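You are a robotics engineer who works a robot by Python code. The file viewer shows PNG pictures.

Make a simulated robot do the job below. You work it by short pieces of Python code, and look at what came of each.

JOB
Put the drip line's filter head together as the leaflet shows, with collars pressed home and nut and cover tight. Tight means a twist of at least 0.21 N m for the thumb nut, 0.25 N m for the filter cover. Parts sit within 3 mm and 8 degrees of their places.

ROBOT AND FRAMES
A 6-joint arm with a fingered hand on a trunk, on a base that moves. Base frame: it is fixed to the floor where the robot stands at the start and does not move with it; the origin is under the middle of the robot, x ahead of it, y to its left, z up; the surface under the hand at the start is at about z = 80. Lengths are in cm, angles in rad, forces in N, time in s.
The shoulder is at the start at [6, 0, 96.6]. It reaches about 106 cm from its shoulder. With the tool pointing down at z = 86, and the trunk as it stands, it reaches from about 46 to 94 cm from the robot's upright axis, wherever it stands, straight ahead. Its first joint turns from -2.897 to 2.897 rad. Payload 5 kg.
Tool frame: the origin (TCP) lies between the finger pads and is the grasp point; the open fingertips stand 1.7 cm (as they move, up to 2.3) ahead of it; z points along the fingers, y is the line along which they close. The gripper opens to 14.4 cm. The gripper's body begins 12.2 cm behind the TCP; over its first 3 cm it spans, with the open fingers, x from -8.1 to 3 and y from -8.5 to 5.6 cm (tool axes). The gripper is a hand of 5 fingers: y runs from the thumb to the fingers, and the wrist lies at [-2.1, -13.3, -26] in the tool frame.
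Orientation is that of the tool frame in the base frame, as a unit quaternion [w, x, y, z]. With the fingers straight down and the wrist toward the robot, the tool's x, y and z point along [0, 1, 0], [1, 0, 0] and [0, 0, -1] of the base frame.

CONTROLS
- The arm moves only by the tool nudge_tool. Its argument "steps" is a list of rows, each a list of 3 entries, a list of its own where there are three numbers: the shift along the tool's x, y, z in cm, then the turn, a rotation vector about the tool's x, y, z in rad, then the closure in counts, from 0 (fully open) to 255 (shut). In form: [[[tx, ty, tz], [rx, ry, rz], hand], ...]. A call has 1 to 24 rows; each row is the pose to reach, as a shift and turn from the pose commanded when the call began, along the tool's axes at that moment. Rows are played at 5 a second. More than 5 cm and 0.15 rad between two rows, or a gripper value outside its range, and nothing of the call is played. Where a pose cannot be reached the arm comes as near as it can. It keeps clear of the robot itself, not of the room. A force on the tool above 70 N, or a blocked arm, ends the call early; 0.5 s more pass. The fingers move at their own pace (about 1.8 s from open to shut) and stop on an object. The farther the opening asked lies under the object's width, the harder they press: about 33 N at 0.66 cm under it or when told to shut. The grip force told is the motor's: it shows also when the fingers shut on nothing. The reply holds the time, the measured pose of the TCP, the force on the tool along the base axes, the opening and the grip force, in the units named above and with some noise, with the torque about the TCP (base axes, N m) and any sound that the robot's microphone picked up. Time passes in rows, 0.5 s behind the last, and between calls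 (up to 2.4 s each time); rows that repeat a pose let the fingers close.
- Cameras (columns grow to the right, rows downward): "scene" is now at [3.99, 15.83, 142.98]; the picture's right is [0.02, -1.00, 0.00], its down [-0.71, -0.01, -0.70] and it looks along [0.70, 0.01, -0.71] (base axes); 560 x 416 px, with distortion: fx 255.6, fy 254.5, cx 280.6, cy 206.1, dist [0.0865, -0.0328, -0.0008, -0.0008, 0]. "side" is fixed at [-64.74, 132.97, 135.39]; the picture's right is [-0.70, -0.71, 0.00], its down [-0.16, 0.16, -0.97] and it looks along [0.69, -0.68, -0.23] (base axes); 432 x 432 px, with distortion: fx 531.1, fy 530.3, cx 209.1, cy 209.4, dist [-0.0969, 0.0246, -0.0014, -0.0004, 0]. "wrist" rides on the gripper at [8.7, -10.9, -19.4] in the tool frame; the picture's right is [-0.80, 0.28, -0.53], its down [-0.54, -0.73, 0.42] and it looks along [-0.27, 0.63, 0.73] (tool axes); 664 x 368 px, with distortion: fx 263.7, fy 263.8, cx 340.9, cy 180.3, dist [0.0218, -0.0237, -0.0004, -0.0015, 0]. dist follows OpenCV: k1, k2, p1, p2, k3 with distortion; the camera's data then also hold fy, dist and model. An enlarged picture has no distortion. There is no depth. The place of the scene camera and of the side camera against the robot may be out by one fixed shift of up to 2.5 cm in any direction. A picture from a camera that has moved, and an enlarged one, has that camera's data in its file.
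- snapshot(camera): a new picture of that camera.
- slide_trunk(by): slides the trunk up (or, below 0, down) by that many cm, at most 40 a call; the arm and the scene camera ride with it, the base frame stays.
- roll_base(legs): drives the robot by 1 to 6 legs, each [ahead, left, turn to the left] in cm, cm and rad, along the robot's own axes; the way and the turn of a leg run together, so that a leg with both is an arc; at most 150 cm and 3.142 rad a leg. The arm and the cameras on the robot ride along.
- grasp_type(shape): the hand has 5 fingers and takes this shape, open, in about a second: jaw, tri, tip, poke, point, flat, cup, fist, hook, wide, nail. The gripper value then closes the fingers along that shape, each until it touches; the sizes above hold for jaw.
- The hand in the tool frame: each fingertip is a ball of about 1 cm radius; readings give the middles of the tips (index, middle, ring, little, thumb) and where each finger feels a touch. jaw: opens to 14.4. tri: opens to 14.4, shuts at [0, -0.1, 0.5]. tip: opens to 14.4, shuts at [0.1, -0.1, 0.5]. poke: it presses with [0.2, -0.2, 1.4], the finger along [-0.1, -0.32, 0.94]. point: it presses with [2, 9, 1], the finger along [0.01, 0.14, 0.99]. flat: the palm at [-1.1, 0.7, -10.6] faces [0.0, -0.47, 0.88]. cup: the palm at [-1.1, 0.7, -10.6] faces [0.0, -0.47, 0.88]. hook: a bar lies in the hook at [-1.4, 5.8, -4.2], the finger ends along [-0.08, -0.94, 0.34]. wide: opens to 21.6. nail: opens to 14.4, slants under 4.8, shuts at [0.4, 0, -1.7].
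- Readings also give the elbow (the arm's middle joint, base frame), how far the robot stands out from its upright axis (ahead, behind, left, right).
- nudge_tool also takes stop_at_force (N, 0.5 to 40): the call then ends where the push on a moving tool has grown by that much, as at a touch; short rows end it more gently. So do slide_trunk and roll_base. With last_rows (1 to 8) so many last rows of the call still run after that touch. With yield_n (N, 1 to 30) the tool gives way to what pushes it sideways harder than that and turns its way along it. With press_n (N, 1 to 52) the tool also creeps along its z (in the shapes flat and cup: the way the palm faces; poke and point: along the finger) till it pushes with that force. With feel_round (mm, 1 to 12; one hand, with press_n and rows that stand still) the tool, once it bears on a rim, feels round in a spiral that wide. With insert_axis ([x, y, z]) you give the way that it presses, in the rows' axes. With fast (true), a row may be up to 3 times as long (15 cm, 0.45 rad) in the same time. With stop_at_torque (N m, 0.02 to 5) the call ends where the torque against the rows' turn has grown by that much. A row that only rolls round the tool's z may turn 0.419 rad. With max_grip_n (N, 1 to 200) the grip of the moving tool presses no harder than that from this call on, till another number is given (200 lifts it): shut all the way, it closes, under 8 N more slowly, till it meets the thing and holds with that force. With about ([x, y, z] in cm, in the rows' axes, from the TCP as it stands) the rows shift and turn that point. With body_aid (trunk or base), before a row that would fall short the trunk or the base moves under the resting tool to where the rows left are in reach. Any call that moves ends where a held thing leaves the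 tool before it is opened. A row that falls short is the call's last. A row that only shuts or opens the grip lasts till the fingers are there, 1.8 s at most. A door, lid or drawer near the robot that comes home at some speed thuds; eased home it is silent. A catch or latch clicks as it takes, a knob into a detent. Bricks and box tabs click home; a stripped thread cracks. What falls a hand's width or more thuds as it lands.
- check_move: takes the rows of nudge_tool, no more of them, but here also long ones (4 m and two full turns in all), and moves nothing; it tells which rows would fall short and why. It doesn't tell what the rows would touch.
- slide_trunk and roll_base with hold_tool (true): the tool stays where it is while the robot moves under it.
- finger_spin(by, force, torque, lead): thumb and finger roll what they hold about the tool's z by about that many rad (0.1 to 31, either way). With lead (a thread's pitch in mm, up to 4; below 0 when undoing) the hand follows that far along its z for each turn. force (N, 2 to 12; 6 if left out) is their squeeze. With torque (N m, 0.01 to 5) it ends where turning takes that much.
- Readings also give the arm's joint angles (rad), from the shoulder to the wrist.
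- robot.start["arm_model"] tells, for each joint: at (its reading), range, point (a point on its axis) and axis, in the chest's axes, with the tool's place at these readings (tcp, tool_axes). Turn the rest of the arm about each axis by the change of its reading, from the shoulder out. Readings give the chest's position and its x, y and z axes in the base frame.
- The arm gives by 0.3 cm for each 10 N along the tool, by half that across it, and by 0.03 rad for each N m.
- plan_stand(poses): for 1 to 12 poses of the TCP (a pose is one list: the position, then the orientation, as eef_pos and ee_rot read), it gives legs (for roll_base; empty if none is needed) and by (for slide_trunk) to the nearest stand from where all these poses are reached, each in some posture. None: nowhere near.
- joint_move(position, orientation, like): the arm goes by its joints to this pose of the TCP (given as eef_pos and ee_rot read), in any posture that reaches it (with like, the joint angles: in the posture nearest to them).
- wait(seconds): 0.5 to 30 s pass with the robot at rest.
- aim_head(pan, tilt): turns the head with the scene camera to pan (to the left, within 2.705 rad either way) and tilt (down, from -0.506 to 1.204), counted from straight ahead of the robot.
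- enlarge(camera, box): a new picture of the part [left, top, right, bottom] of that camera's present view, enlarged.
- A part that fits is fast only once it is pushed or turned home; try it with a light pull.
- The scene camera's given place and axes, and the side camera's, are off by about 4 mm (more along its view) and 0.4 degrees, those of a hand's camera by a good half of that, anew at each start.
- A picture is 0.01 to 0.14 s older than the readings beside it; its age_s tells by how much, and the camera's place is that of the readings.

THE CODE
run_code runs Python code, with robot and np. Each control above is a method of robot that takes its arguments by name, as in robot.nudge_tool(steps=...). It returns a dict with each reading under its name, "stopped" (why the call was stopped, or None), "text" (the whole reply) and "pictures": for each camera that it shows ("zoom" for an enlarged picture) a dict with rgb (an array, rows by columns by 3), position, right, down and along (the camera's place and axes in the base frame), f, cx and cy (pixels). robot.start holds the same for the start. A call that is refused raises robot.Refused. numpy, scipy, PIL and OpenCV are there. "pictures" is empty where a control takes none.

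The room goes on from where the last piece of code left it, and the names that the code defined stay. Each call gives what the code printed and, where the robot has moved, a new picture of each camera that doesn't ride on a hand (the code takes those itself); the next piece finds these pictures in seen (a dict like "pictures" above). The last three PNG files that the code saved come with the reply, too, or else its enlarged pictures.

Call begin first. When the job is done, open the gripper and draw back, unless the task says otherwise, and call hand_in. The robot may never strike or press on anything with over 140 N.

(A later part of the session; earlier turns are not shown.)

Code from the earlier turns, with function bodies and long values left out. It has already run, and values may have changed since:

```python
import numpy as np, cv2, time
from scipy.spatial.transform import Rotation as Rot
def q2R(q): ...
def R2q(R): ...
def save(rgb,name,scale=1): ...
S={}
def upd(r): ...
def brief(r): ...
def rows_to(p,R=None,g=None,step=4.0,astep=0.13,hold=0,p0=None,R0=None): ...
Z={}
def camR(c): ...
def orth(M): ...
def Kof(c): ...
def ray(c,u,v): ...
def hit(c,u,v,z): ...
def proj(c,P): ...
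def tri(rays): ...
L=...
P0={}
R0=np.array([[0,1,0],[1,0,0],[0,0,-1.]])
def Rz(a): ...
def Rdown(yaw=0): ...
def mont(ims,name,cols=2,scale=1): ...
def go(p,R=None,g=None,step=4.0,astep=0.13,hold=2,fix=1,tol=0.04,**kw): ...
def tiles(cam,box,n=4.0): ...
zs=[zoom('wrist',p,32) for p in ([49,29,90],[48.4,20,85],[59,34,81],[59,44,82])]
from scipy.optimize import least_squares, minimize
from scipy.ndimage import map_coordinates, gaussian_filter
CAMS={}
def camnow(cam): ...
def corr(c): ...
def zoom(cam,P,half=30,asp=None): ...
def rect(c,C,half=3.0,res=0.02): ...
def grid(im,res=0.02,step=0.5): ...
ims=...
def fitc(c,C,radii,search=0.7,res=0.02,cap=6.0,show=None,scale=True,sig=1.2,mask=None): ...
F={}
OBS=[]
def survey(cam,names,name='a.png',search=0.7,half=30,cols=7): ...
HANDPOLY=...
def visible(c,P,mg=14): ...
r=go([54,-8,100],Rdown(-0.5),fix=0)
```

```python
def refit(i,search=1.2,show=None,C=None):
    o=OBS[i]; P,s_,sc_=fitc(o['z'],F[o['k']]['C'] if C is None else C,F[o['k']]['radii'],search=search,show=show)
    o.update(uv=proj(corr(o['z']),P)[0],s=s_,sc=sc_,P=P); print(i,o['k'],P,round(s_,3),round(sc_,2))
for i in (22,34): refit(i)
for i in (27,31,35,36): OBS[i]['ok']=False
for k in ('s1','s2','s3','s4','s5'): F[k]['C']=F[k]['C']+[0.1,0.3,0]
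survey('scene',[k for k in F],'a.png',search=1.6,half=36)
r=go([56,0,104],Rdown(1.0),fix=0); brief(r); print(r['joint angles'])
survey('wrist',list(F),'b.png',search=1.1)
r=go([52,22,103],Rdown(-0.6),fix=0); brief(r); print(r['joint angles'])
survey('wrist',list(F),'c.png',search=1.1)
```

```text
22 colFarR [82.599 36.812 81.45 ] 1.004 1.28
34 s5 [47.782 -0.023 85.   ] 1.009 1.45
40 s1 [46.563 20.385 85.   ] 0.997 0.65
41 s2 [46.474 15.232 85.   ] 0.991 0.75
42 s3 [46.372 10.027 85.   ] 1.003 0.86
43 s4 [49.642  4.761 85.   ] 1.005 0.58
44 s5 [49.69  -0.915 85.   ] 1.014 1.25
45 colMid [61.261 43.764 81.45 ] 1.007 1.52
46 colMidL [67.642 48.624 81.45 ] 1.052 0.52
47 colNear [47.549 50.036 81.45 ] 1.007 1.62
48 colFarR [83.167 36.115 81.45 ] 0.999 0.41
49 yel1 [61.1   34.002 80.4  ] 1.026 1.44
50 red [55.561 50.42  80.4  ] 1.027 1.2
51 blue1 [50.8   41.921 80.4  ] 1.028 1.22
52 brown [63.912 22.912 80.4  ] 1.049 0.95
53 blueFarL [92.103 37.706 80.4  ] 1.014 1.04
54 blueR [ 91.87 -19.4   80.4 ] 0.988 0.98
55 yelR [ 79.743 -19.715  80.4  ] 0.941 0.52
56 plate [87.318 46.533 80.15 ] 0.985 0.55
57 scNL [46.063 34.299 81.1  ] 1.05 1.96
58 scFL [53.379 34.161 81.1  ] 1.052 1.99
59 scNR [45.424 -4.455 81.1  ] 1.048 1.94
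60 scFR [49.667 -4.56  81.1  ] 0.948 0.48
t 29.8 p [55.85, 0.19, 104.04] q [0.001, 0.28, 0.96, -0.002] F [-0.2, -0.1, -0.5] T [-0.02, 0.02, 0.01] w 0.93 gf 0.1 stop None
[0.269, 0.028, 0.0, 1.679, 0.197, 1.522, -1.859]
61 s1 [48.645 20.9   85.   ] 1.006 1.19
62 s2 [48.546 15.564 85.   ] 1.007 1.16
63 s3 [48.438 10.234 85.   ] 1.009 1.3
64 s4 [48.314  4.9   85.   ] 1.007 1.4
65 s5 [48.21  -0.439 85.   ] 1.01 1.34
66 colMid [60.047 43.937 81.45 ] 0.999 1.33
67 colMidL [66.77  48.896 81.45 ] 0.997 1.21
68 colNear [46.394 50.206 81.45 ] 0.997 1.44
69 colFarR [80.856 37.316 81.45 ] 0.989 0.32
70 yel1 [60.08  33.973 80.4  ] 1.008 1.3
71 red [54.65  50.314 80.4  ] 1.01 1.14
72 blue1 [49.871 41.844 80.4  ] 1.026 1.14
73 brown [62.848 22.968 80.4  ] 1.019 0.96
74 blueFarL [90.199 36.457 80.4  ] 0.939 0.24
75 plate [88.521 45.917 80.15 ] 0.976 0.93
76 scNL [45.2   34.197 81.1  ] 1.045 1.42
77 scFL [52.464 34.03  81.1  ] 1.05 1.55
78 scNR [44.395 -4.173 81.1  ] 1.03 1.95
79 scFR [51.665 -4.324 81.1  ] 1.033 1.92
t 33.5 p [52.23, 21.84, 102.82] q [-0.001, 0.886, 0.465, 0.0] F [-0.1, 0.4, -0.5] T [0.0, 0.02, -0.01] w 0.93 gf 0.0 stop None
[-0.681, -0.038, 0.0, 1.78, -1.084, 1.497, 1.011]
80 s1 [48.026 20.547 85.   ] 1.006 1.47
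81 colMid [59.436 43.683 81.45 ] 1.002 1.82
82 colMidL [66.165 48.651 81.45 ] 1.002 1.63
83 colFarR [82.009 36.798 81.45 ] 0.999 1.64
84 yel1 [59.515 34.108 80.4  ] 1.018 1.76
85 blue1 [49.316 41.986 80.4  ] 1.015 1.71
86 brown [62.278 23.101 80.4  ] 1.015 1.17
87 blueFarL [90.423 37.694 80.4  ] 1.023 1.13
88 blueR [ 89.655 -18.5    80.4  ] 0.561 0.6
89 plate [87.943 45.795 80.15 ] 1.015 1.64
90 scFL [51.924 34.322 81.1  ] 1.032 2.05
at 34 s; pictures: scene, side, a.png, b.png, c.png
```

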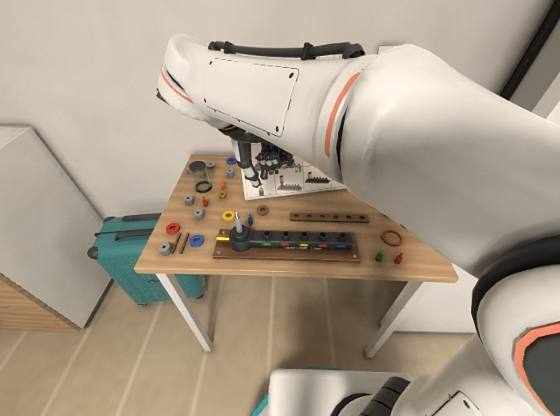

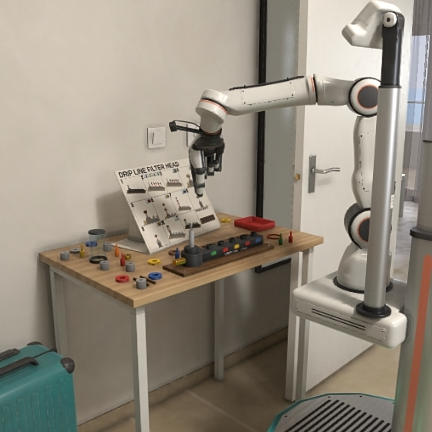

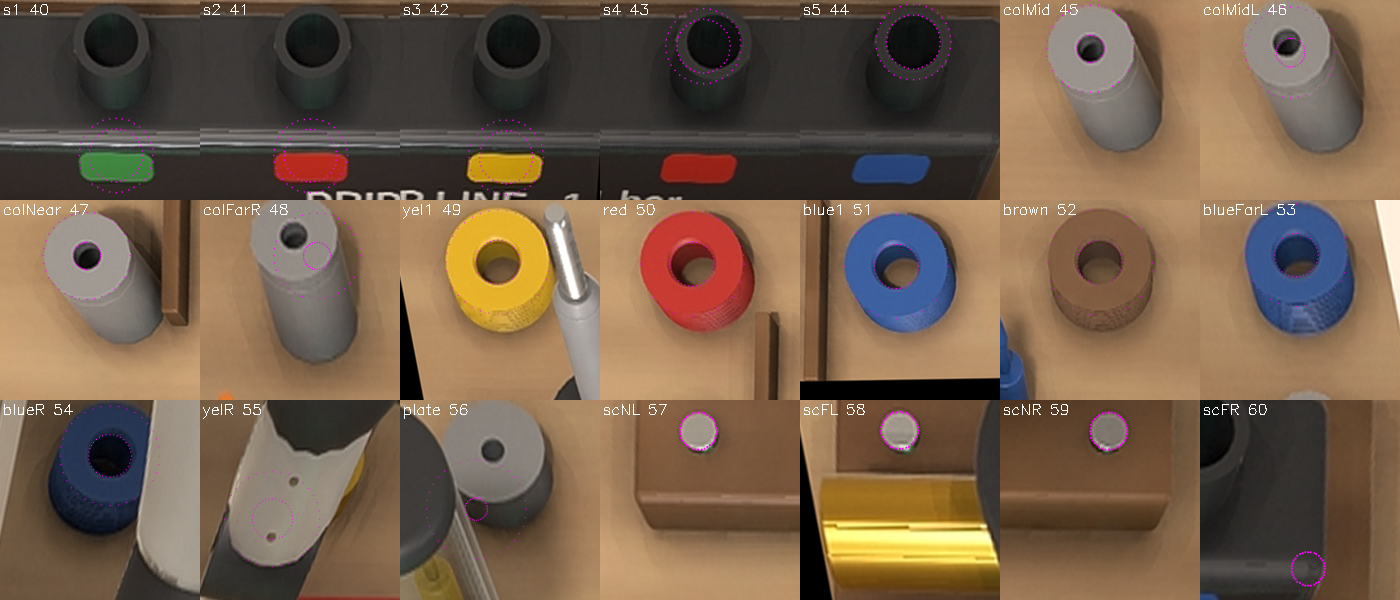

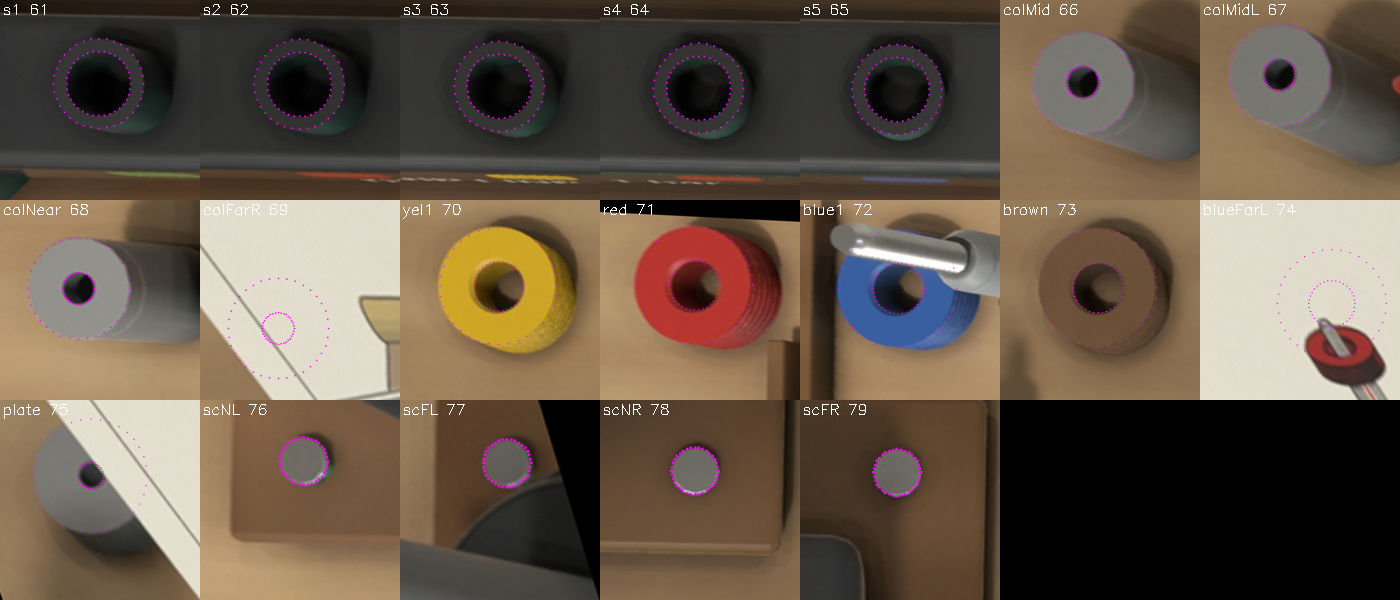

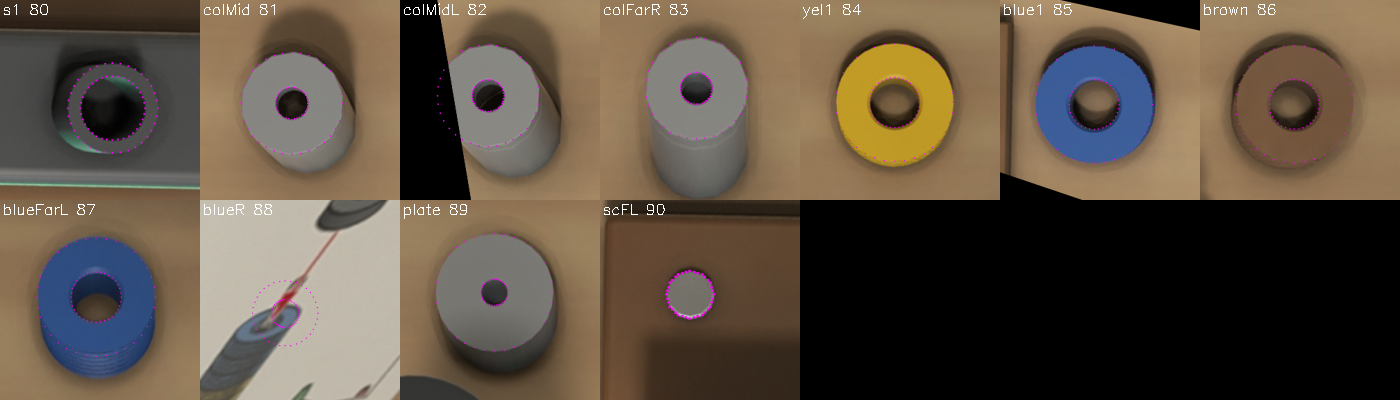

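```python
for i in (54,55,60,69,74,75,88): OBS[i]['ok']=False
for i in (40,41,42,43,46,48,56): refit(i,0.7,C=F[OBS[i]['k']]['C']+[1.8,-0.2 if i<45 else 0.3,0])
def bundle(sig_p=None,sig_r=None,verbose=True):
    ob=[o for o in OBS if o['ok']]
    names=sorted({o['k'] for o in ob}); poses=sorted({o['z']['t'] for o in ob if o['z']['cam']=='wrist'})
    nn=len(names); npz=len(poses) if sig_p else 0
    x0=np.concatenate([np.zeros(12),np.concatenate([F[k]['C'] for k in names]),np.zeros(6*npz)])
    pre=[(names.index(o['k']),orth(camR(o['z'])),np.array(o['z']['position']),o) for o in ob]
    def res(x,full=False):
        dw=Rot.from_rotvec(x[3:6]).as_matrix(); ds=Rot.from_rotvec(x[9:12]).as_matrix()
        X=x[12:12+3*nn].reshape(-1,3); D=x[12+3*nn:].reshape(-1,6); DR=Rot.from_rotvec(D[:,3:]).as_matrix() if npz else None
        out=[]
        for i,Rc,pc,o in pre:
            z=o['z']
            if z['cam']=='wrist':
                p=pc+Rc@x[0:3]; R=Rc@dw
                if npz:
                    j=poses.index(z['t']); p=z['tp']+DR[j]@(p-z['tp'])+D[j,:3]; R=DR[j]@R
            else: p=pc+x[6:9]; R=Rc@ds
            Q=R.T@(X[i]-p); 
            e=np.array([Q[0]/Q[2]-(o['uv'][0]-z['cx'])/z['f'],Q[1]/Q[2]-(o['uv'][1]-z['cy'])/z['f']])*Q[2]
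            out.append(e/0.02)
        if full: return np.array(out)*0.02
        pr=[x[0:3]/0.25,x[3:6]/0.005,x[6:9]/2,x[9:12]/0.01]
        if npz: pr+= [(D[:,:3]/sig_p).ravel(),(D[:,3:]/sig_r).ravel()]
        return np.concatenate([np.concatenate(out)]+pr)
    o_=least_squares(res,x0,loss='soft_l1',f_scale=2.5,x_scale='jac'); x=o_.x; e=res(x,True)
    if verbose:
        print('wrist',x[:6],'scene',x[6:12],'rms',np.sqrt((e**2).mean()))
        for j,t in enumerate(poses):
            m=[o['z']['t']==t and o['z']['cam']=='wrist' for o in ob]; print(t,e[m].mean(0),e[m].std(0),x[12+3*nn+6*j:12+3*nn+6*j+6] if npz else '')
    return x,dict(zip(names,x[12:12+3*nn].reshape(-1,3))),e,ob
x,X,e,ob=bundle()
x,X,e,ob=bundle(0.15,0.003)
for k in X: print(k,X[k])
```

```text
40 s1 [50.036 20.541 85.   ] 1.014 1.25
41 s2 [49.943 15.181 85.   ] 1.014 1.26
42 s3 [49.856  9.82  85.   ] 1.013 1.29
43 s4 [49.778  4.451 85.   ] 1.014 1.34
46 colMidL [67.974 48.765 81.45 ] 1.007 1.39
48 colFarR [83.857 36.91  81.45 ] 1.006 1.38
56 plate [89.637 45.881 80.15 ] 1.017 1.36
wrist [ 0.245 -0.549 -0.162  0.004 -0.002 -0.008] scene [-0.514  0.165 -0.408  0.004 -0.003 -0.005] rms 0.047938288958079105
22.6 [ 0.035 -0.016] [0.019 0.012] 
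24.7 [-0.117  0.043] [0.042 0.033] 
26.9 [ 0.034 -0.011] [0.042 0.014] 
29.8 [ 0.024 -0.015] [0.022 0.027] 
33.5 [-0.017  0.002] [0.007 0.014] 
wrist [ 0.016 -0.319  0.158  0.003 -0.002 -0.003] scene [-0.507  0.187 -0.901  0.004 -0.003  0.   ] rms 0.004527579624711755
22.6 [ 0. -0.] [0.005 0.006] [ 0.117 -0.008 -0.002  0.    -0.001  0.   ]
24.7 [-0.  0.] [0.003 0.004] [-0.104  0.025  0.026 -0.     0.001  0.   ]
26.9 [0. 0.] [0.002 0.001] [-0.038 -0.092  0.026 -0.     0.     0.   ]
29.8 [-0. -0.] [0.006 0.004] [-0.008  0.057 -0.052 -0.    -0.001  0.   ]
33.5 [-0. -0.] [0.004 0.005] [ 0.037  0.015  0.007  0.    -0.     0.001]
blue1 [49.672 41.839 80.845]
blueFarL [90.392 37.807 80.89 ]
blueR [ 84.674 -15.265  86.003]
brown [62.606 23.199 80.846]
colFarR [81.735 36.859 82.307]
colMid [59.575 43.489 82.3  ]
colMidL [66.144 48.39  82.309]
colNear [46.156 49.563 82.292]
plate [87.702 45.755 80.843]
red [54.349 50.208 80.869]
s1 [48.492 20.78  85.866]
s2 [48.412 15.565 85.863]
s3 [48.322 10.351 85.871]
s4 [48.233  5.138 85.882]
s5 [48.155 -0.074 85.875]
scFL [52.314 34.261 81.382]
scFR [51.694 -3.852 81.407]
scNL [45.108 34.385 81.373]
scNR [44.479 -3.735 81.396]
yel1 [59.81  34.088 80.856]
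yelR [ 80.47  -20.082  80.965]
at 34 s; pictures: none, as the robot has not moved
```

```python
CAL=dict(x=x[:12].copy())
def corr(c):
    if c.get('corrected'): return c
    x=CAL['x']; d=dict(c); Rc=orth(camR(c)); pc=np.array(c['position'],float)
    if c['cam']=='wrist':
        p=pc+Rc@x[0:3]; R=Rc@Rot.from_rotvec(x[3:6]).as_matrix()
    elif c['cam']=='scene':
        p=pc+x[6:9]; R=Rc@Rot.from_rotvec(x[9:12]).as_matrix()
    else:
        p=pc+CAL.get('side',np.zeros(6))[:3]; R=Rc@Rot.from_rotvec(CAL.get('side',np.zeros(6))[3:]).as_matrix()
    if 'D' in c:
        D=c['D']; dR=Rot.from_rotvec(D[3:]).as_matrix(); p=c['tp']+dR@(p-c['tp'])+D[:3]; R=dR@R
    d.update(position=p,right=R[:,0],down=R[:,1],along=R[:,2],corrected=True); return d
for k in X:
    if k!='blueR': F[k]['C']=X[k].copy()
F['blueR']['C']=np.array([90.2,-18.3,80.87])
for k in F:
    if k.startswith('col'): F[k]['radii']=[0.45,1.43]
    if k in('s1','s2','s3','s4','s5'): F[k]['radii']=[0.787,1.10]
r=go([52,-20,97],Rdown(0.0),fix=0); brief(r); print(r['joint angles'])
survey('wrist',['s2','s3','s4','s5','scNR','scFR','yelR','blueR','brown'],'a.png',search=0.5)
EV=[zoom('wrist',[45,-11,82],30),zoom('wrist',[44.5,-16,82],30),zoom('wrist',[52,-17,80],36)]
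r=go([52,-14,97],Rdown(0.9),fix=0); brief(r); print(r['joint angles'])
survey('wrist',['s1','s2','s3','s4','s5','scNR','scFR','brown','yel1'],'b.png',search=0.5)
EV+=[zoom('wrist',[45,-11,82],30),zoom('wrist',[44.5,-16,82],30),zoom('wrist',[52,-17,80],36)]
mont(EV,'c.png',2)
```

```text
t 37.1 p [51.96, -19.79, 97.01] q [0.0, 0.705, 0.709, -0.001] F [-0.1, 0.1, 0.5] T [-0.02, 0.02, 0.01] w 0.93 gf 0.0 stop None
[0.59, -0.134, 0.0, 2.021, 0.271, 0.892, -1.11]
91 s4 [48.219  5.261 85.882] 1.0 1.55
92 s5 [48.14   0.061 85.875] 1.001 1.52
93 scNR [44.479 -3.589 81.396] 1.016 2.04
94 scFR [51.692 -3.699 81.407] 1.018 2.24
95 yelR [ 80.48  -19.975  80.965] 1.012 1.17
96 blueR [ 90.266 -18.229  80.87 ] 1.002 0.96
t 39.1 p [51.93, -14.22, 97.13] q [0.001, 0.334, 0.943, -0.001] F [0.5, -0.2, 0.7] T [0.0, 0.01, 0.0] w 0.93 gf 0.1 stop None
[0.583, 0.075, 0.0, 1.794, 0.234, 1.513, -2.122]
97 s1 [48.54  20.697 85.866] 1.011 0.96
98 s2 [48.467 15.52  85.863] 1.002 0.99
99 s3 [48.38  10.317 85.871] 1.0 1.01
100 s4 [48.289  5.1   85.882] 1.0 1.22
101 s5 [48.198 -0.099 85.875] 1.001 1.3
102 scNR [44.525 -3.741 81.396] 1.02 1.91
103 scFR [51.741 -3.875 81.407] 1.028 2.18
104 brown [62.647 23.142 80.846] 1.016 0.93
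105 yel1 [59.87  34.015 80.856] 0.992 1.24
at 39 s; pictures: scene, side, a.png, b.png, c.png
```

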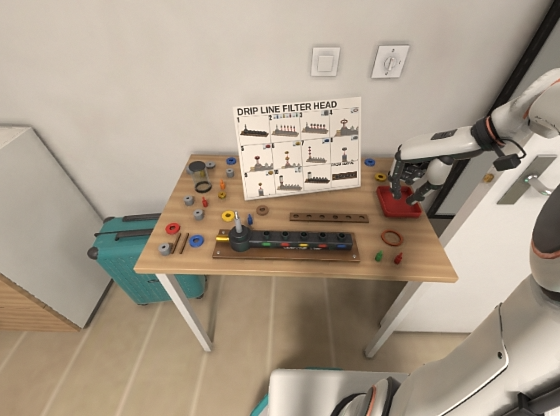

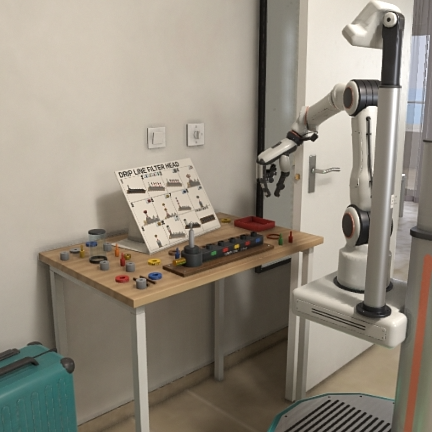

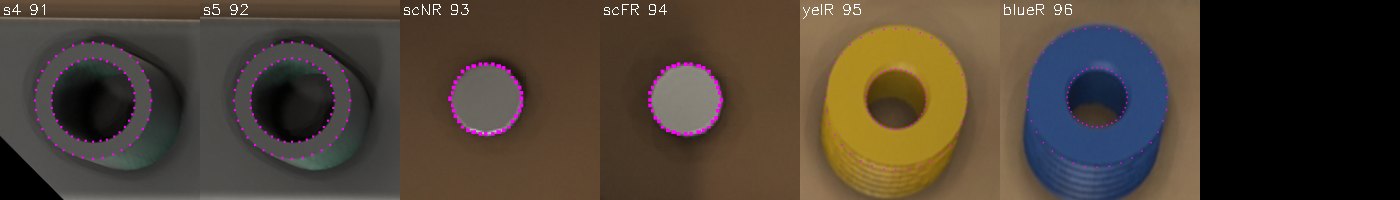

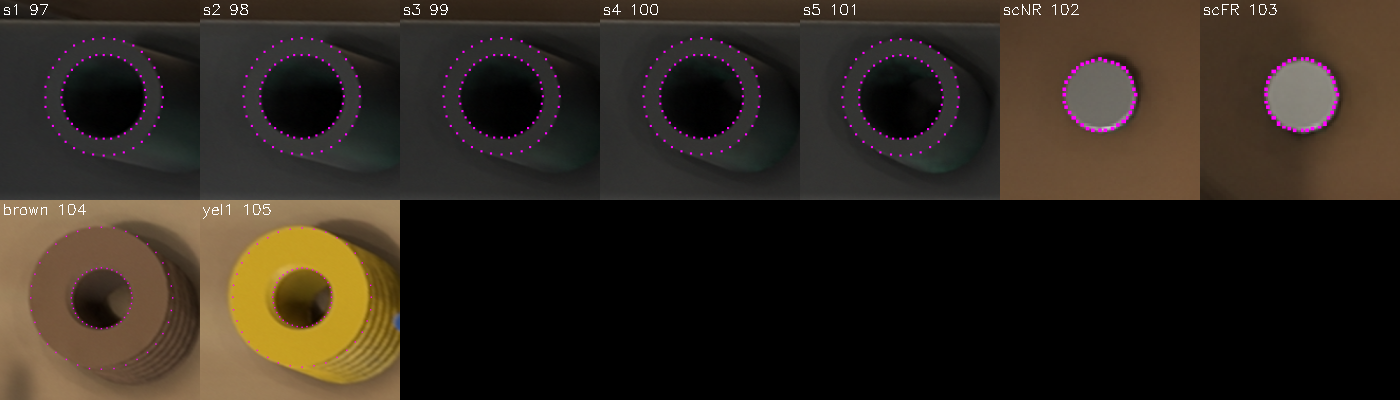

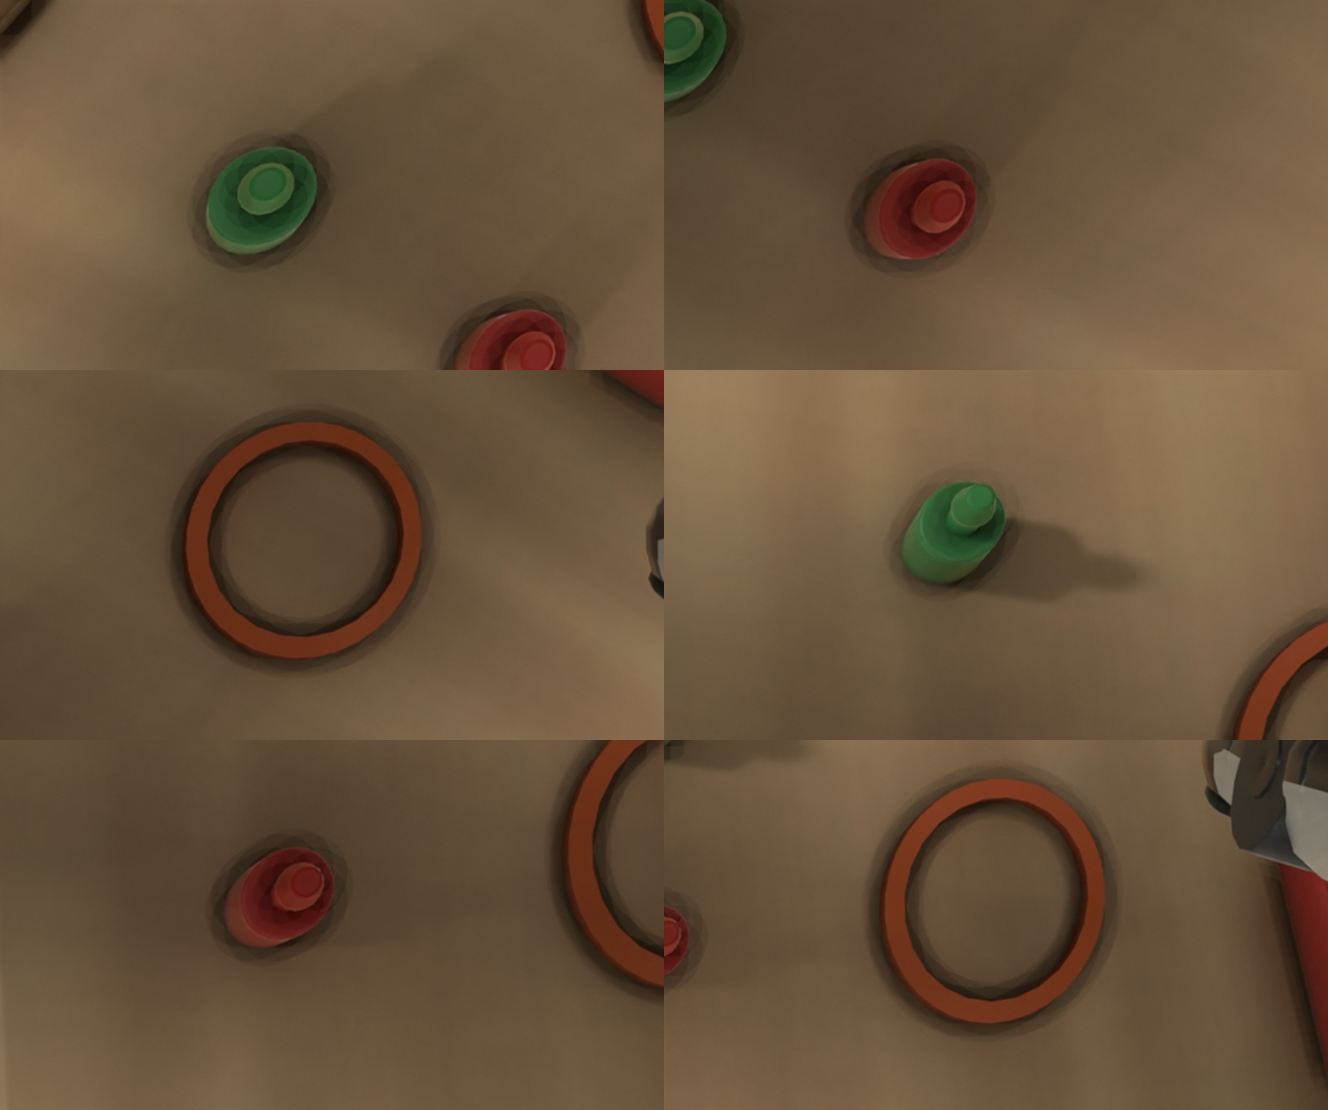

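```python
x,X,e,ob=bundle(0.08,0.001)
CAL['x']=x[:12].copy()
for k in X: F[k]['C']=X[k].copy(); print(k,X[k])
POSE_D=dict(zip(sorted({o['z']['t'] for o in ob if o['z']['cam']=='wrist'}),x[12+3*len(X):].reshape(-1,6)))
for z in EV: z['D']=POSE_D[z['t']]
for n in Z: Z[n]['cam']='scene'
def vrect(c,C,w=2.5,h0=-1,h1=6,res=0.02):
    c=corr(c); d=np.array(C,float)-c['position']; d[2]=0; d/=np.linalg.norm(d); rt=np.array([d[1],-d[0],0])
    a=np.arange(-w,w+1e-6,res); b=np.arange(h1,h0-1e-6,-res)
    P=np.array(C)[None,None]+a[None,:,None]*rt+b[:,None,None]*np.array([0,0,1.])
    uv=proj(c,P.reshape(-1,3)).reshape(len(b),len(a),2).astype(np.float32)
    im=cv2.remap(c['rgb'],uv[...,0],uv[...,1],cv2.INTER_CUBIC)
    for zz in np.arange(np.ceil((C[2]+h0)*2)/2,C[2]+h1,0.5):
        y=int(round((h1-(zz-C[2]))/res))
        for xx in np.arange(-np.floor(w*2)/2,w,0.5):
            x_=int(round((xx+w)/res)); im[max(y-1,0):y+1,max(x_-1,0):x_+1]=(255,0,255) if abs(xx)<1e-6 else (0,255,255)
        if abs(zz-round(zz))<1e-6: cv2.putText(im,'%d'%round(zz),(1,y+4),0,0.4,(255,255,255),1)
    return im
# emitter tips
cs=[corr(EV[0]),corr(EV[3]),corr(Z['e'])]
print(tri([ray(cs[0],267,183),ray(cs[1],980-664,496-370),ray(cs[2],408/1.8,488/1.8)]))
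cs=[corr(EV[1]),corr(EV[4]),corr(Z['e'])]
print(tri([ray(cs[0],945-664,206),ray(cs[1],306,882-740),ray(cs[2],642/1.8,516/1.8)]))
SD=[zoom('side',p,36) for p in ([50,45,81],[48,20,86],[46,-8,82],[76,44,83])]
mont(SD,'a.png',2,1.5)
```

```text
wrist [ 0.076 -0.36   0.221  0.004 -0.003 -0.004] scene [-0.351  0.127 -0.947  0.004 -0.003 -0.001] rms 0.004860865130150133
22.6 [ 0. -0.] [0.005 0.006] [ 0.086 -0.033 -0.009  0.    -0.001  0.   ]
24.7 [-0.  0.] [0.003 0.005] [-0.114 -0.002  0.011 -0.     0.001 -0.   ]
26.9 [0. 0.] [0.003 0.004] [-0.038 -0.011  0.029 -0.    -0.    -0.   ]
29.8 [-0. -0.] [0.006 0.005] [ 0.017  0.038 -0.065  0.    -0.    -0.   ]
33.5 [-0. -0.] [0.004 0.005] [ 0.022  0.044 -0.002  0.     0.     0.   ]
37.1 [0.001 0.   ] [0.005 0.006] [ 0.031 -0.06   0.001  0.     0.001 -0.   ]
39.1 [ 0. -0.] [0.004 0.004] [-0.012  0.023  0.034  0.    -0.     0.   ]
blue1 [49.693 41.783 80.924]
blueFarL [90.316 37.805 80.976]
blueR [ 90.166 -18.226  80.985]
brown [62.618 23.198 80.926]
colFarR [81.685 36.85  82.387]
colMid [59.574 43.442 82.374]
colMidL [66.123 48.34  82.382]
colNear [46.176 49.488 82.368]
plate [87.623 45.731 80.931]
red [54.351 50.141 80.947]
s1 [48.541 20.765 85.929]
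s2 [48.466 15.562 85.936]
s3 [48.382 10.36  85.947]
s4 [48.3    5.156 85.95 ]
s5 [48.224 -0.043 85.95 ]
scFL [52.338 34.224 81.461]
scFR [51.761 -3.804 81.498]
scNL [45.147 34.339 81.452]
scNR [44.56  -3.695 81.492]
yel1 [59.82  34.06  80.933]
yelR [ 80.559 -20.012  80.977]
(array([ 44.482, -10.227,  84.296]), [0.002898742317448723, 0.003591979375568509, 0.00642864264622696])
(array([ 43.827, -15.221,  84.304]), [0.03277951384244492, 0.01091259724707615, 0.0347902723239502])
at 39 s; pictures: a.png
```

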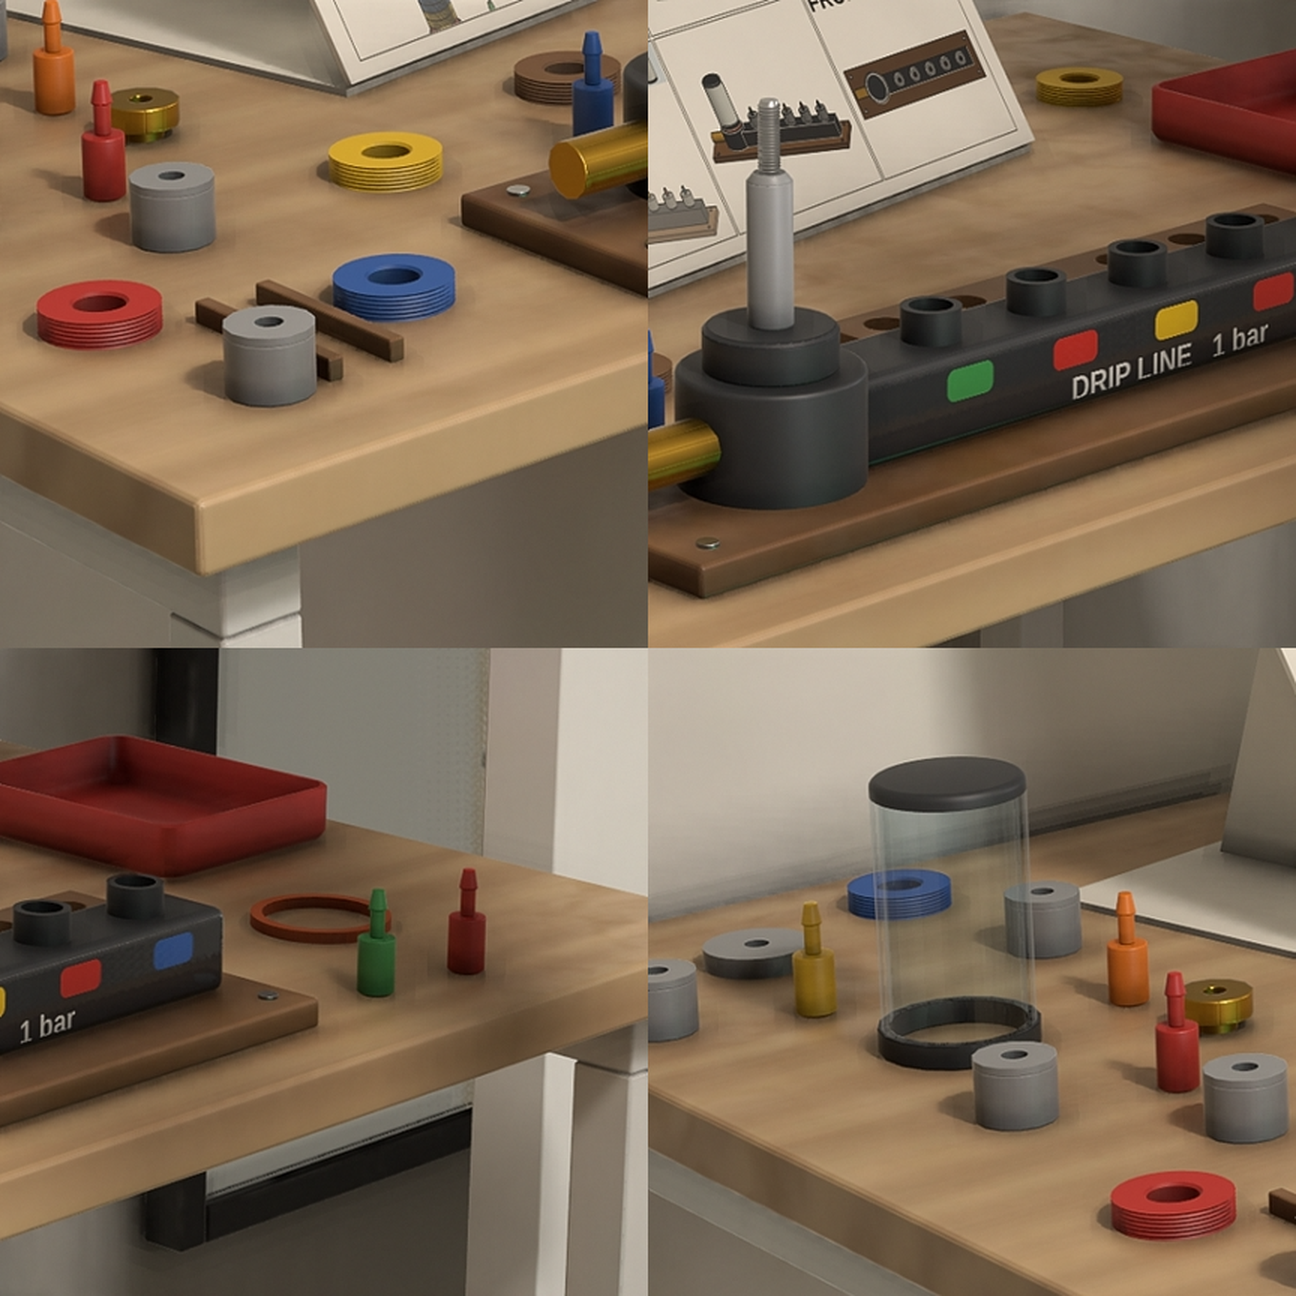

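```python
EG=np.array([44.482,-10.227,84.296]); ER2=np.array([43.827,-15.221,84.304])
so=[(0,'colNear',269,321),(0,'red',99,301),(0,'blue1',393,274),(0,'yel1',386,151),(0,'colMid',172,175),(0,'scFL',518,189),(1,'scNL',708,543),(1,'s1',931,306),(1,'s2',1036,277),(1,'s3',1137,249),(1,'s4',1235,221),(1,'yelR',1080,77),(2,'s4',42,908),(2,'s5',135,881),(2,'scNR',268,995),(3,'colMidL',1014,1054),(3,'colMid',1245,1065),(3,'red',1174,1193),(3,'plate',757,943),(3,'colFarR',1042,891),(3,'blueFarL',899,885)]
def rs(v):
    CAL['side']=v
    return np.concatenate([proj(corr(SD[i]),X[k])[0]-(np.array([u-648*(i%2),w_-648*(i//2)])+0.5)/1.5+0.5 for i,k,u,w_ in so]+[v[:3]/3,v[3:]/0.015])
o=least_squares(rs,np.zeros(6)); print(o.x,np.abs(rs(o.x)).max(),rs(o.x).std())
print(tri([ray(corr(SD[1]),(770-648)/1.5,101/1.5),ray(corr(Z['c']),346/1.8,178/1.8)]))
POST,_=tri([ray(corr(SD[1]),(770-648)/1.5,101/1.5),ray(corr(Z['c']),346/1.8,178/1.8)])
zp=zoom('side',POST-[0,0,6],36)
ims=[vrect(SD[2],[EG[0],EG[1],80],1.5,-1,5,0.012),vrect(SD[0],[*X['colNear'][:2],80],2.2,-1,5,0.012),vrect(SD[1],[*X['s1'][:2],83],2.2,-1,5,0.012)]
mont(ims,'a.png',3)
mont([vrect(zp,[*POST[:2],80],4,0,16,0.02)],'b.png',1)
```

```text
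[-1.151 -0.363 -0.504 -0.001 -0.003 -0.002] 1.9654699439175332 0.6563795772816716
(array([48.671, 28.235, 94.652]), [0.024358831289017658, 0.02435883128903522])
at 39 s; pictures: a.png, b.png
```

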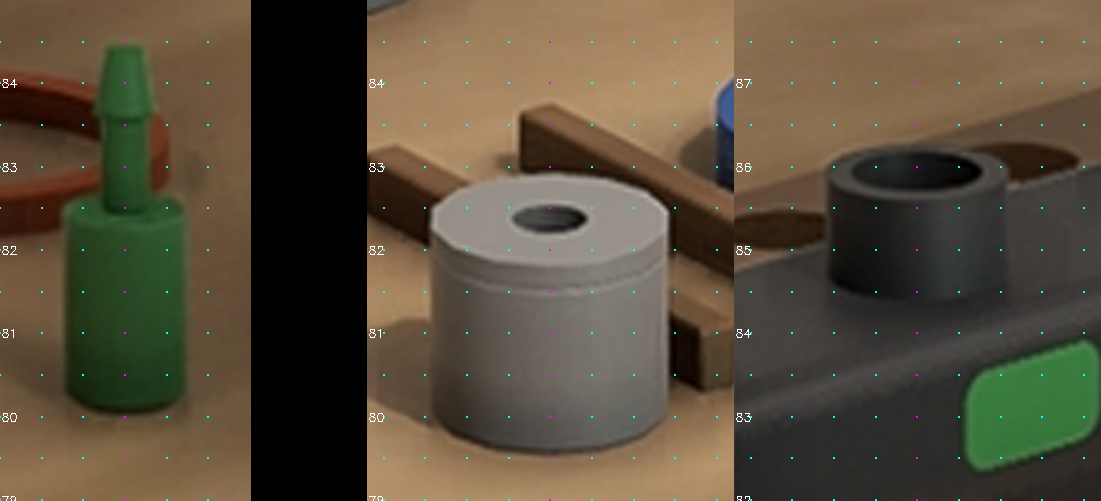

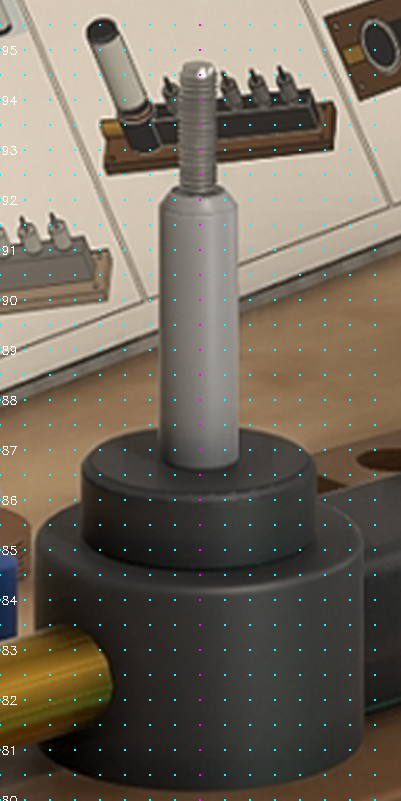

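```python
def T2(*a): 
    p,e=tri([ray(corr(c),u,v) for c,u,v in a]); return p,np.round(e,2)
def sd(i,u,v): return (SD[i],(u-648*(i%2))/1.5,(v-648*(i//2))/1.5)
def zz(n,u,v): return (Z[n],u/1.8,v/1.8)
M={}
for k,a in dict(emB=(sd(0,593,33),zz('c',496,215)),emR1=(sd(0,100,82),zz('a',415,608)),emO=(sd(3,1124,893),zz('a',635,390)),nut=(sd(0,142,99),zz('a',642,571)),coverTop=(sd(3,946,776),zz('a',342,220)),coverBot=(sd(3,959,1022),zz('a',415,470)),leafL=(sd(0,347,94),zz('c',447,60)),leafR=(sd(1,1032,148),zz('f',203,392))).items():
    M[k],e=T2(*a); print(k,M[k],e)
M['emY']=hit(corr(SD[3]),(811-648)/1.5,(903-648)/1.5,84.33); print('emY',M['emY'],hit(corr(Z['a']),407/1.8,345/1.8,80.15))
M['colFarL']=hit(corr(SD[3]),(657-648)/1.5,(969-648)/1.5,82.38); print(M['colFarL'])
for k in ('tabFL','tabFR','trayNL','trayFL'): n,u,v,z=L[k]; print(k,hit(corr(Z[n]),u/1.8,v/1.8,z+0.1))
for z in (EV[2],EV[5]): print('oring',fitc(z,[52,-16.3,80.5],[2.35,2.85],search=0.8))
sc=camnow('scene'); sdn=camnow('side')
print('leafTL',T2((sc,233.5,107),(sdn,115,171)),'leafTR',T2((sc,360.5,97),(sdn,190,158)))
def chk(p,R):
    rows=rows_to(p,R,step=400,astep=10)
    return robot.check_move(steps=rows)['text']
print(chk([44.48,-10.23,82.4],R0))
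print(chk([43.8,-15.2,82.4],R0))
print(chk([48.5,20.7,87.4],R0))
print(chk([48.2,0,87.4],R0))
print(chk([81.5,47,82.4],Rdown(0)))
```

```text
emB [57.197 26.581 84.289] [0.01 0.01]
emR1 [64.847 42.542 84.231] [0.02 0.02]
emO [73.964 38.321 84.267] [0.01 0.01]
nut [69.297 37.719 81.503] [0.02 0.02]
coverTop [74.17  45.467 90.037] [0.05 0.05]
coverBot [74.244 45.425 80.883] [0.02 0.02]
leafL [67.675 29.605 80.187] [0.04 0.04]
leafR [ 75.395 -11.75   80.261] [0.04 0.04]
emY [80.712 47.365 84.33 ] [81.034 47.413 80.15 ]
[83.092 52.395 82.38 ]
tabFL [95.267 55.366 80.1  ]
tabFR [ 94.071 -30.284  80.1  ]
trayNL [ 60.983 -16.801  80.1  ]
trayFL [ 73.079 -16.813  82.6  ]
oring (array([ 52.13 , -16.258,  80.5  ]), np.float64(1.0243551421667974), np.float64(1.3614929169977263))
oring (array([ 52.127, -16.254,  80.5  ]), np.float64(1.0243895343074039), np.float64(1.3402682001591626))
leafTL (array([ 82.299,  32.087, 106.661]), array([0.13, 0.13])) leafTR (array([ 89.619,  -8.582, 106.654]), array([0.01, 0.01]))
every row is in reach
fingertips at the last pose, as now bent (base frame): [[46.0, -10.1, 81.9], [44.0, -11.4, 89.2], [43.5, -13.8, 90.3], [43.4, -15.4, 91.3], [42.8, -10.2, 82.1]]
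every row is in reach
fingertips at the last pose, as now bent (base frame): [[45.4, -15.1, 81.9], [43.4, -16.4, 89.2], [42.9, -18.8, 90.3], [42.7, -20.4, 91.3], [42.2, -15.2, 82.1]]
every row is in reach
fingertips at the last pose, as now bent (base frame): [[49.8, 20.9, 87.0], [47.9, 19.5, 94.3], [47.4, 17.1, 95.3], [47.2, 15.5, 96.3], [46.6, 20.7, 87.2]]
every row is in reach
fingertips at the last pose, as now bent (base frame): [[49.7, 0.1, 86.9], [47.7, -1.2, 94.2], [47.2, -3.6, 95.3], [47.0, -5.2, 96.3], [46.5, 0.0, 87.1]]
would fall short: row 1 (row 1: the arm is stretched; short by 0.5 cm and 0.0 rad; the last pose is in reach with the trunk moved by 5.0 cm; with body_aid the robot looks for a place from which the rows are in reach)
fingertips at the last pose, as now bent (base frame): [[82.7, 47.4, 82.0], [80.7, 46.0, 89.3], [80.2, 43.6, 90.4], [80.0, 42.0, 91.4], [79.5, 47.3, 82.2]]
at 39 s; pictures: scene, side
```

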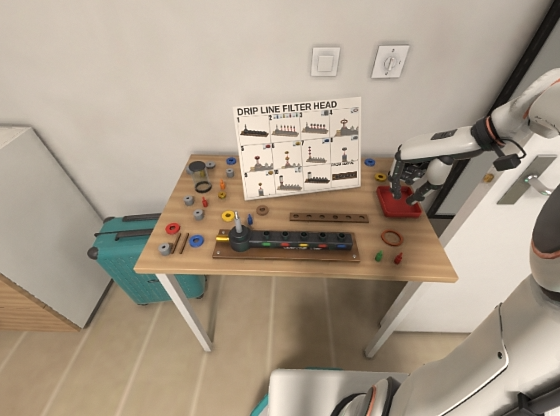

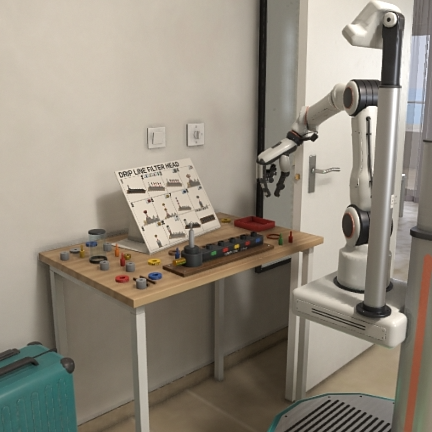

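```python
from scipy.spatial import ConvexHull
def chroma(rgb):
    I=gaussian_filter(rgb.astype(np.float32),(0.7,0.7,0))+3; return I/I.sum(2,keepdims=True),I
def colmap(rgb,col):
    c,I=chroma(rgb); r_,g_,b_=c[...,0],c[...,1],c[...,2]
    if col=='green': return (g_-r_-0.07)
    if col=='red': return (r_-g_-0.27)
    if col=='blue': return (b_-r_-0.10)
    if col=='yellow': return (g_-b_-0.2)
    if col=='oring': return (r_-g_-0.22)
def contour_pts(z,col,C,rad):
    m=(colmap(z['rgb'],col)>0)&(z['rgb'].astype(int).sum(2)>45)
    m=cv2.morphologyEx(m.astype(np.uint8),cv2.MORPH_OPEN,np.ones((3,3)))
    m=cv2.morphologyEx(m,cv2.MORPH_CLOSE,np.ones((3,3)))
    c=corr(z); uv=proj(c,C)[0]; depth=(np.array(C)-c['position'])@c['along']; rp=rad*z['f']/depth*1.25
    n,lab,st,cen=cv2.connectedComponentsWithStats(m)
    keep=[i for i in range(1,n) if st[i,4]>25 and np.linalg.norm(cen[i]-uv)<rp]
    m=np.isin(lab,keep).astype(np.uint8)
    up=cv2.resize(gaussian_filter(m.astype(np.float32),0.8),None,fx=3,fy=3,interpolation=cv2.INTER_LINEAR)>0.5
    cs,_=cv2.findContours(up.astype(np.uint8),cv2.RETR_EXTERNAL,cv2.CHAIN_APPROX_NONE)
    if not cs: return np.zeros((0,2))
    p=(np.concatenate([q[:,0] for q in cs]).astype(float)+0.5)/3-0.5
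    h,w_=m.shape; p=p[(p[:,0]>2)&(p[:,1]>2)&(p[:,0]<w_-3)&(p[:,1]<h-3)]
    return p[::max(1,len(p)//160)]
TH=np.linspace(0,2*np.pi,40,endpoint=False)
def axisR(tx,ty):
    a=np.array([tx,ty,1.]); a/=np.linalg.norm(a); e1=np.cross([0,1,0],a); e1/=np.linalg.norm(e1); return np.stack([e1,np.cross(a,e1),a],1)
def hulls(c,segs,B,Ra):
    out=[]; Rc=np.stack([c['right'],c['down'],c['along']],1)
    for z0,r0,z1,r1 in segs:
        P=np.concatenate([np.stack([r_*np.cos(TH),r_*np.sin(TH),np.full_like(TH,z_)],1) for z_,r_ in((z0,r0),(z1,r1))])@Ra.T+B
        Q=(P-c['position'])@Rc; uv=np.stack([c['f']*Q[:,0]/Q[:,2]+c['cx'],c['f']*Q[:,1]/Q[:,2]+c['cy']],1)
        out.append((ConvexHull(uv),uv))
    return out
def sdist(c,segs,B,Ra,pts):
    return np.min([(pts@h.equations[:,:2].T+h.equations[:,2]).max(1) for h,_ in hulls(c,segs,B,Ra)],0)
def draw_solid(z,segs,B,Ra,pts=None,crop=110):
    c=corr(z); im=z['rgb'].copy(); k=3; im=cv2.resize(im,None,fx=k,fy=k,interpolation=cv2.INTER_CUBIC); al=[]
    for h,uv in hulls(c,segs,B,Ra):
        cv2.polylines(im,[np.round((uv[h.vertices]+0.5)*k-0.5).astype(np.int32)],True,(255,0,255),1,cv2.LINE_AA); al.append(uv)
    al=np.concatenate(al); m=(al.max(0)+al.min(0))/2; hf=max((al.max(0)-al.min(0)).max()*0.7,crop/2)
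    out=cv2.getRectSubPix(im,(int(2*hf*k),int(2*hf*k)),(float(m[0]*k),float(m[1]*k)))
    return cv2.resize(out,(440,440),interpolation=cv2.INTER_AREA)
EM=[(0,0.73,2.2,0.73),(2.2,0.29,3.5,0.29),(3.5,0.36,4.2,0.22)]
def fit_solid(views,col,segs,B0,sig=(1,1,1,0.3,0.3),t0=(0,0),name=None,wts=None,shape=None):
    H=segs[-1][2]; B0=np.array(B0,float)
    pts=[contour_pts(z,col,B0+[0,0,H/2],max(H/2,segs[0][1])+0.3) for z in views]; cs=[corr(z) for z in views]
    wts=wts or [1]*len(views)
    def rs(v):
        sg=segs if shape is None else shape[0](v[5:])
        Ra=axisR(v[3],v[4]); out=[]
        for c,p,w_ in zip(cs,pts,wts):
            if len(p)==0: continue
            d=sdist(c,sg,v[:3],Ra,p)*((B0-c['position'])@c['along'])/c['f']; out.append(d*w_)
        return np.concatenate(out)
    x0=np.array([*B0,*t0]+([] if shape is None else list(shape[1]))); v=x0.copy(); sg=np.array(sig,float)
    for sc_ in (0.2,0.06,0.025):
        def f(v):
            d=rs(v); d=np.sign(d)*np.sqrt(np.log1p((d/sc_)**2))
            return np.concatenate([d*0.5,(v[:5]-x0[:5])/sg])
        v=least_squares(f,v,x_scale=0.1,diff_step=None,max_nfev=40).x
    d=rs(v)
    if name: mont([draw_solid(z,segs if shape is None else shape[0](v[5:]),v[:3],axisR(v[3],v[4])) for z in views],name,3)
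    return v,float(np.median(np.abs(d))),float((np.abs(d)<0.04).mean())
shp=(lambda q:[(0,q[0],q[1],q[0]),(q[1],q[2],q[3],q[2]),(q[3],q[4],q[5],q[6])],[0.73,2.2,0.29,3.5,0.36,4.2,0.22])
print(fit_solid([EV[0],EV[3],Z['e']],'green',EM,[44.48,-10.23,80.1],sig=(1,1,1,1e-4,1e-4),name='a.png',shape=shp))
print(fit_solid([EV[1],EV[4],Z['e']],'red',EM,[43.83,-15.22,80.1],sig=(1,1,1,1e-4,1e-4),name='b.png',shape=shp))
```

```text
(array([ 44.491, -10.242,  80.265,  -0.   ,  -0.   ,   0.731,   2.082,   0.274,   3.294,   0.342,   4.001,   0.236]), 0.014387405314029132, 0.7595419847328244)
(array([ 43.864, -15.235,  80.206,  -0.   ,   0.   ,   0.712,   2.151,   0.297,   3.35 ,   0.341,   4.082,   0.215]), 0.017338703223447445, 0.75)
at 39 s; pictures: a.png, b.png
```

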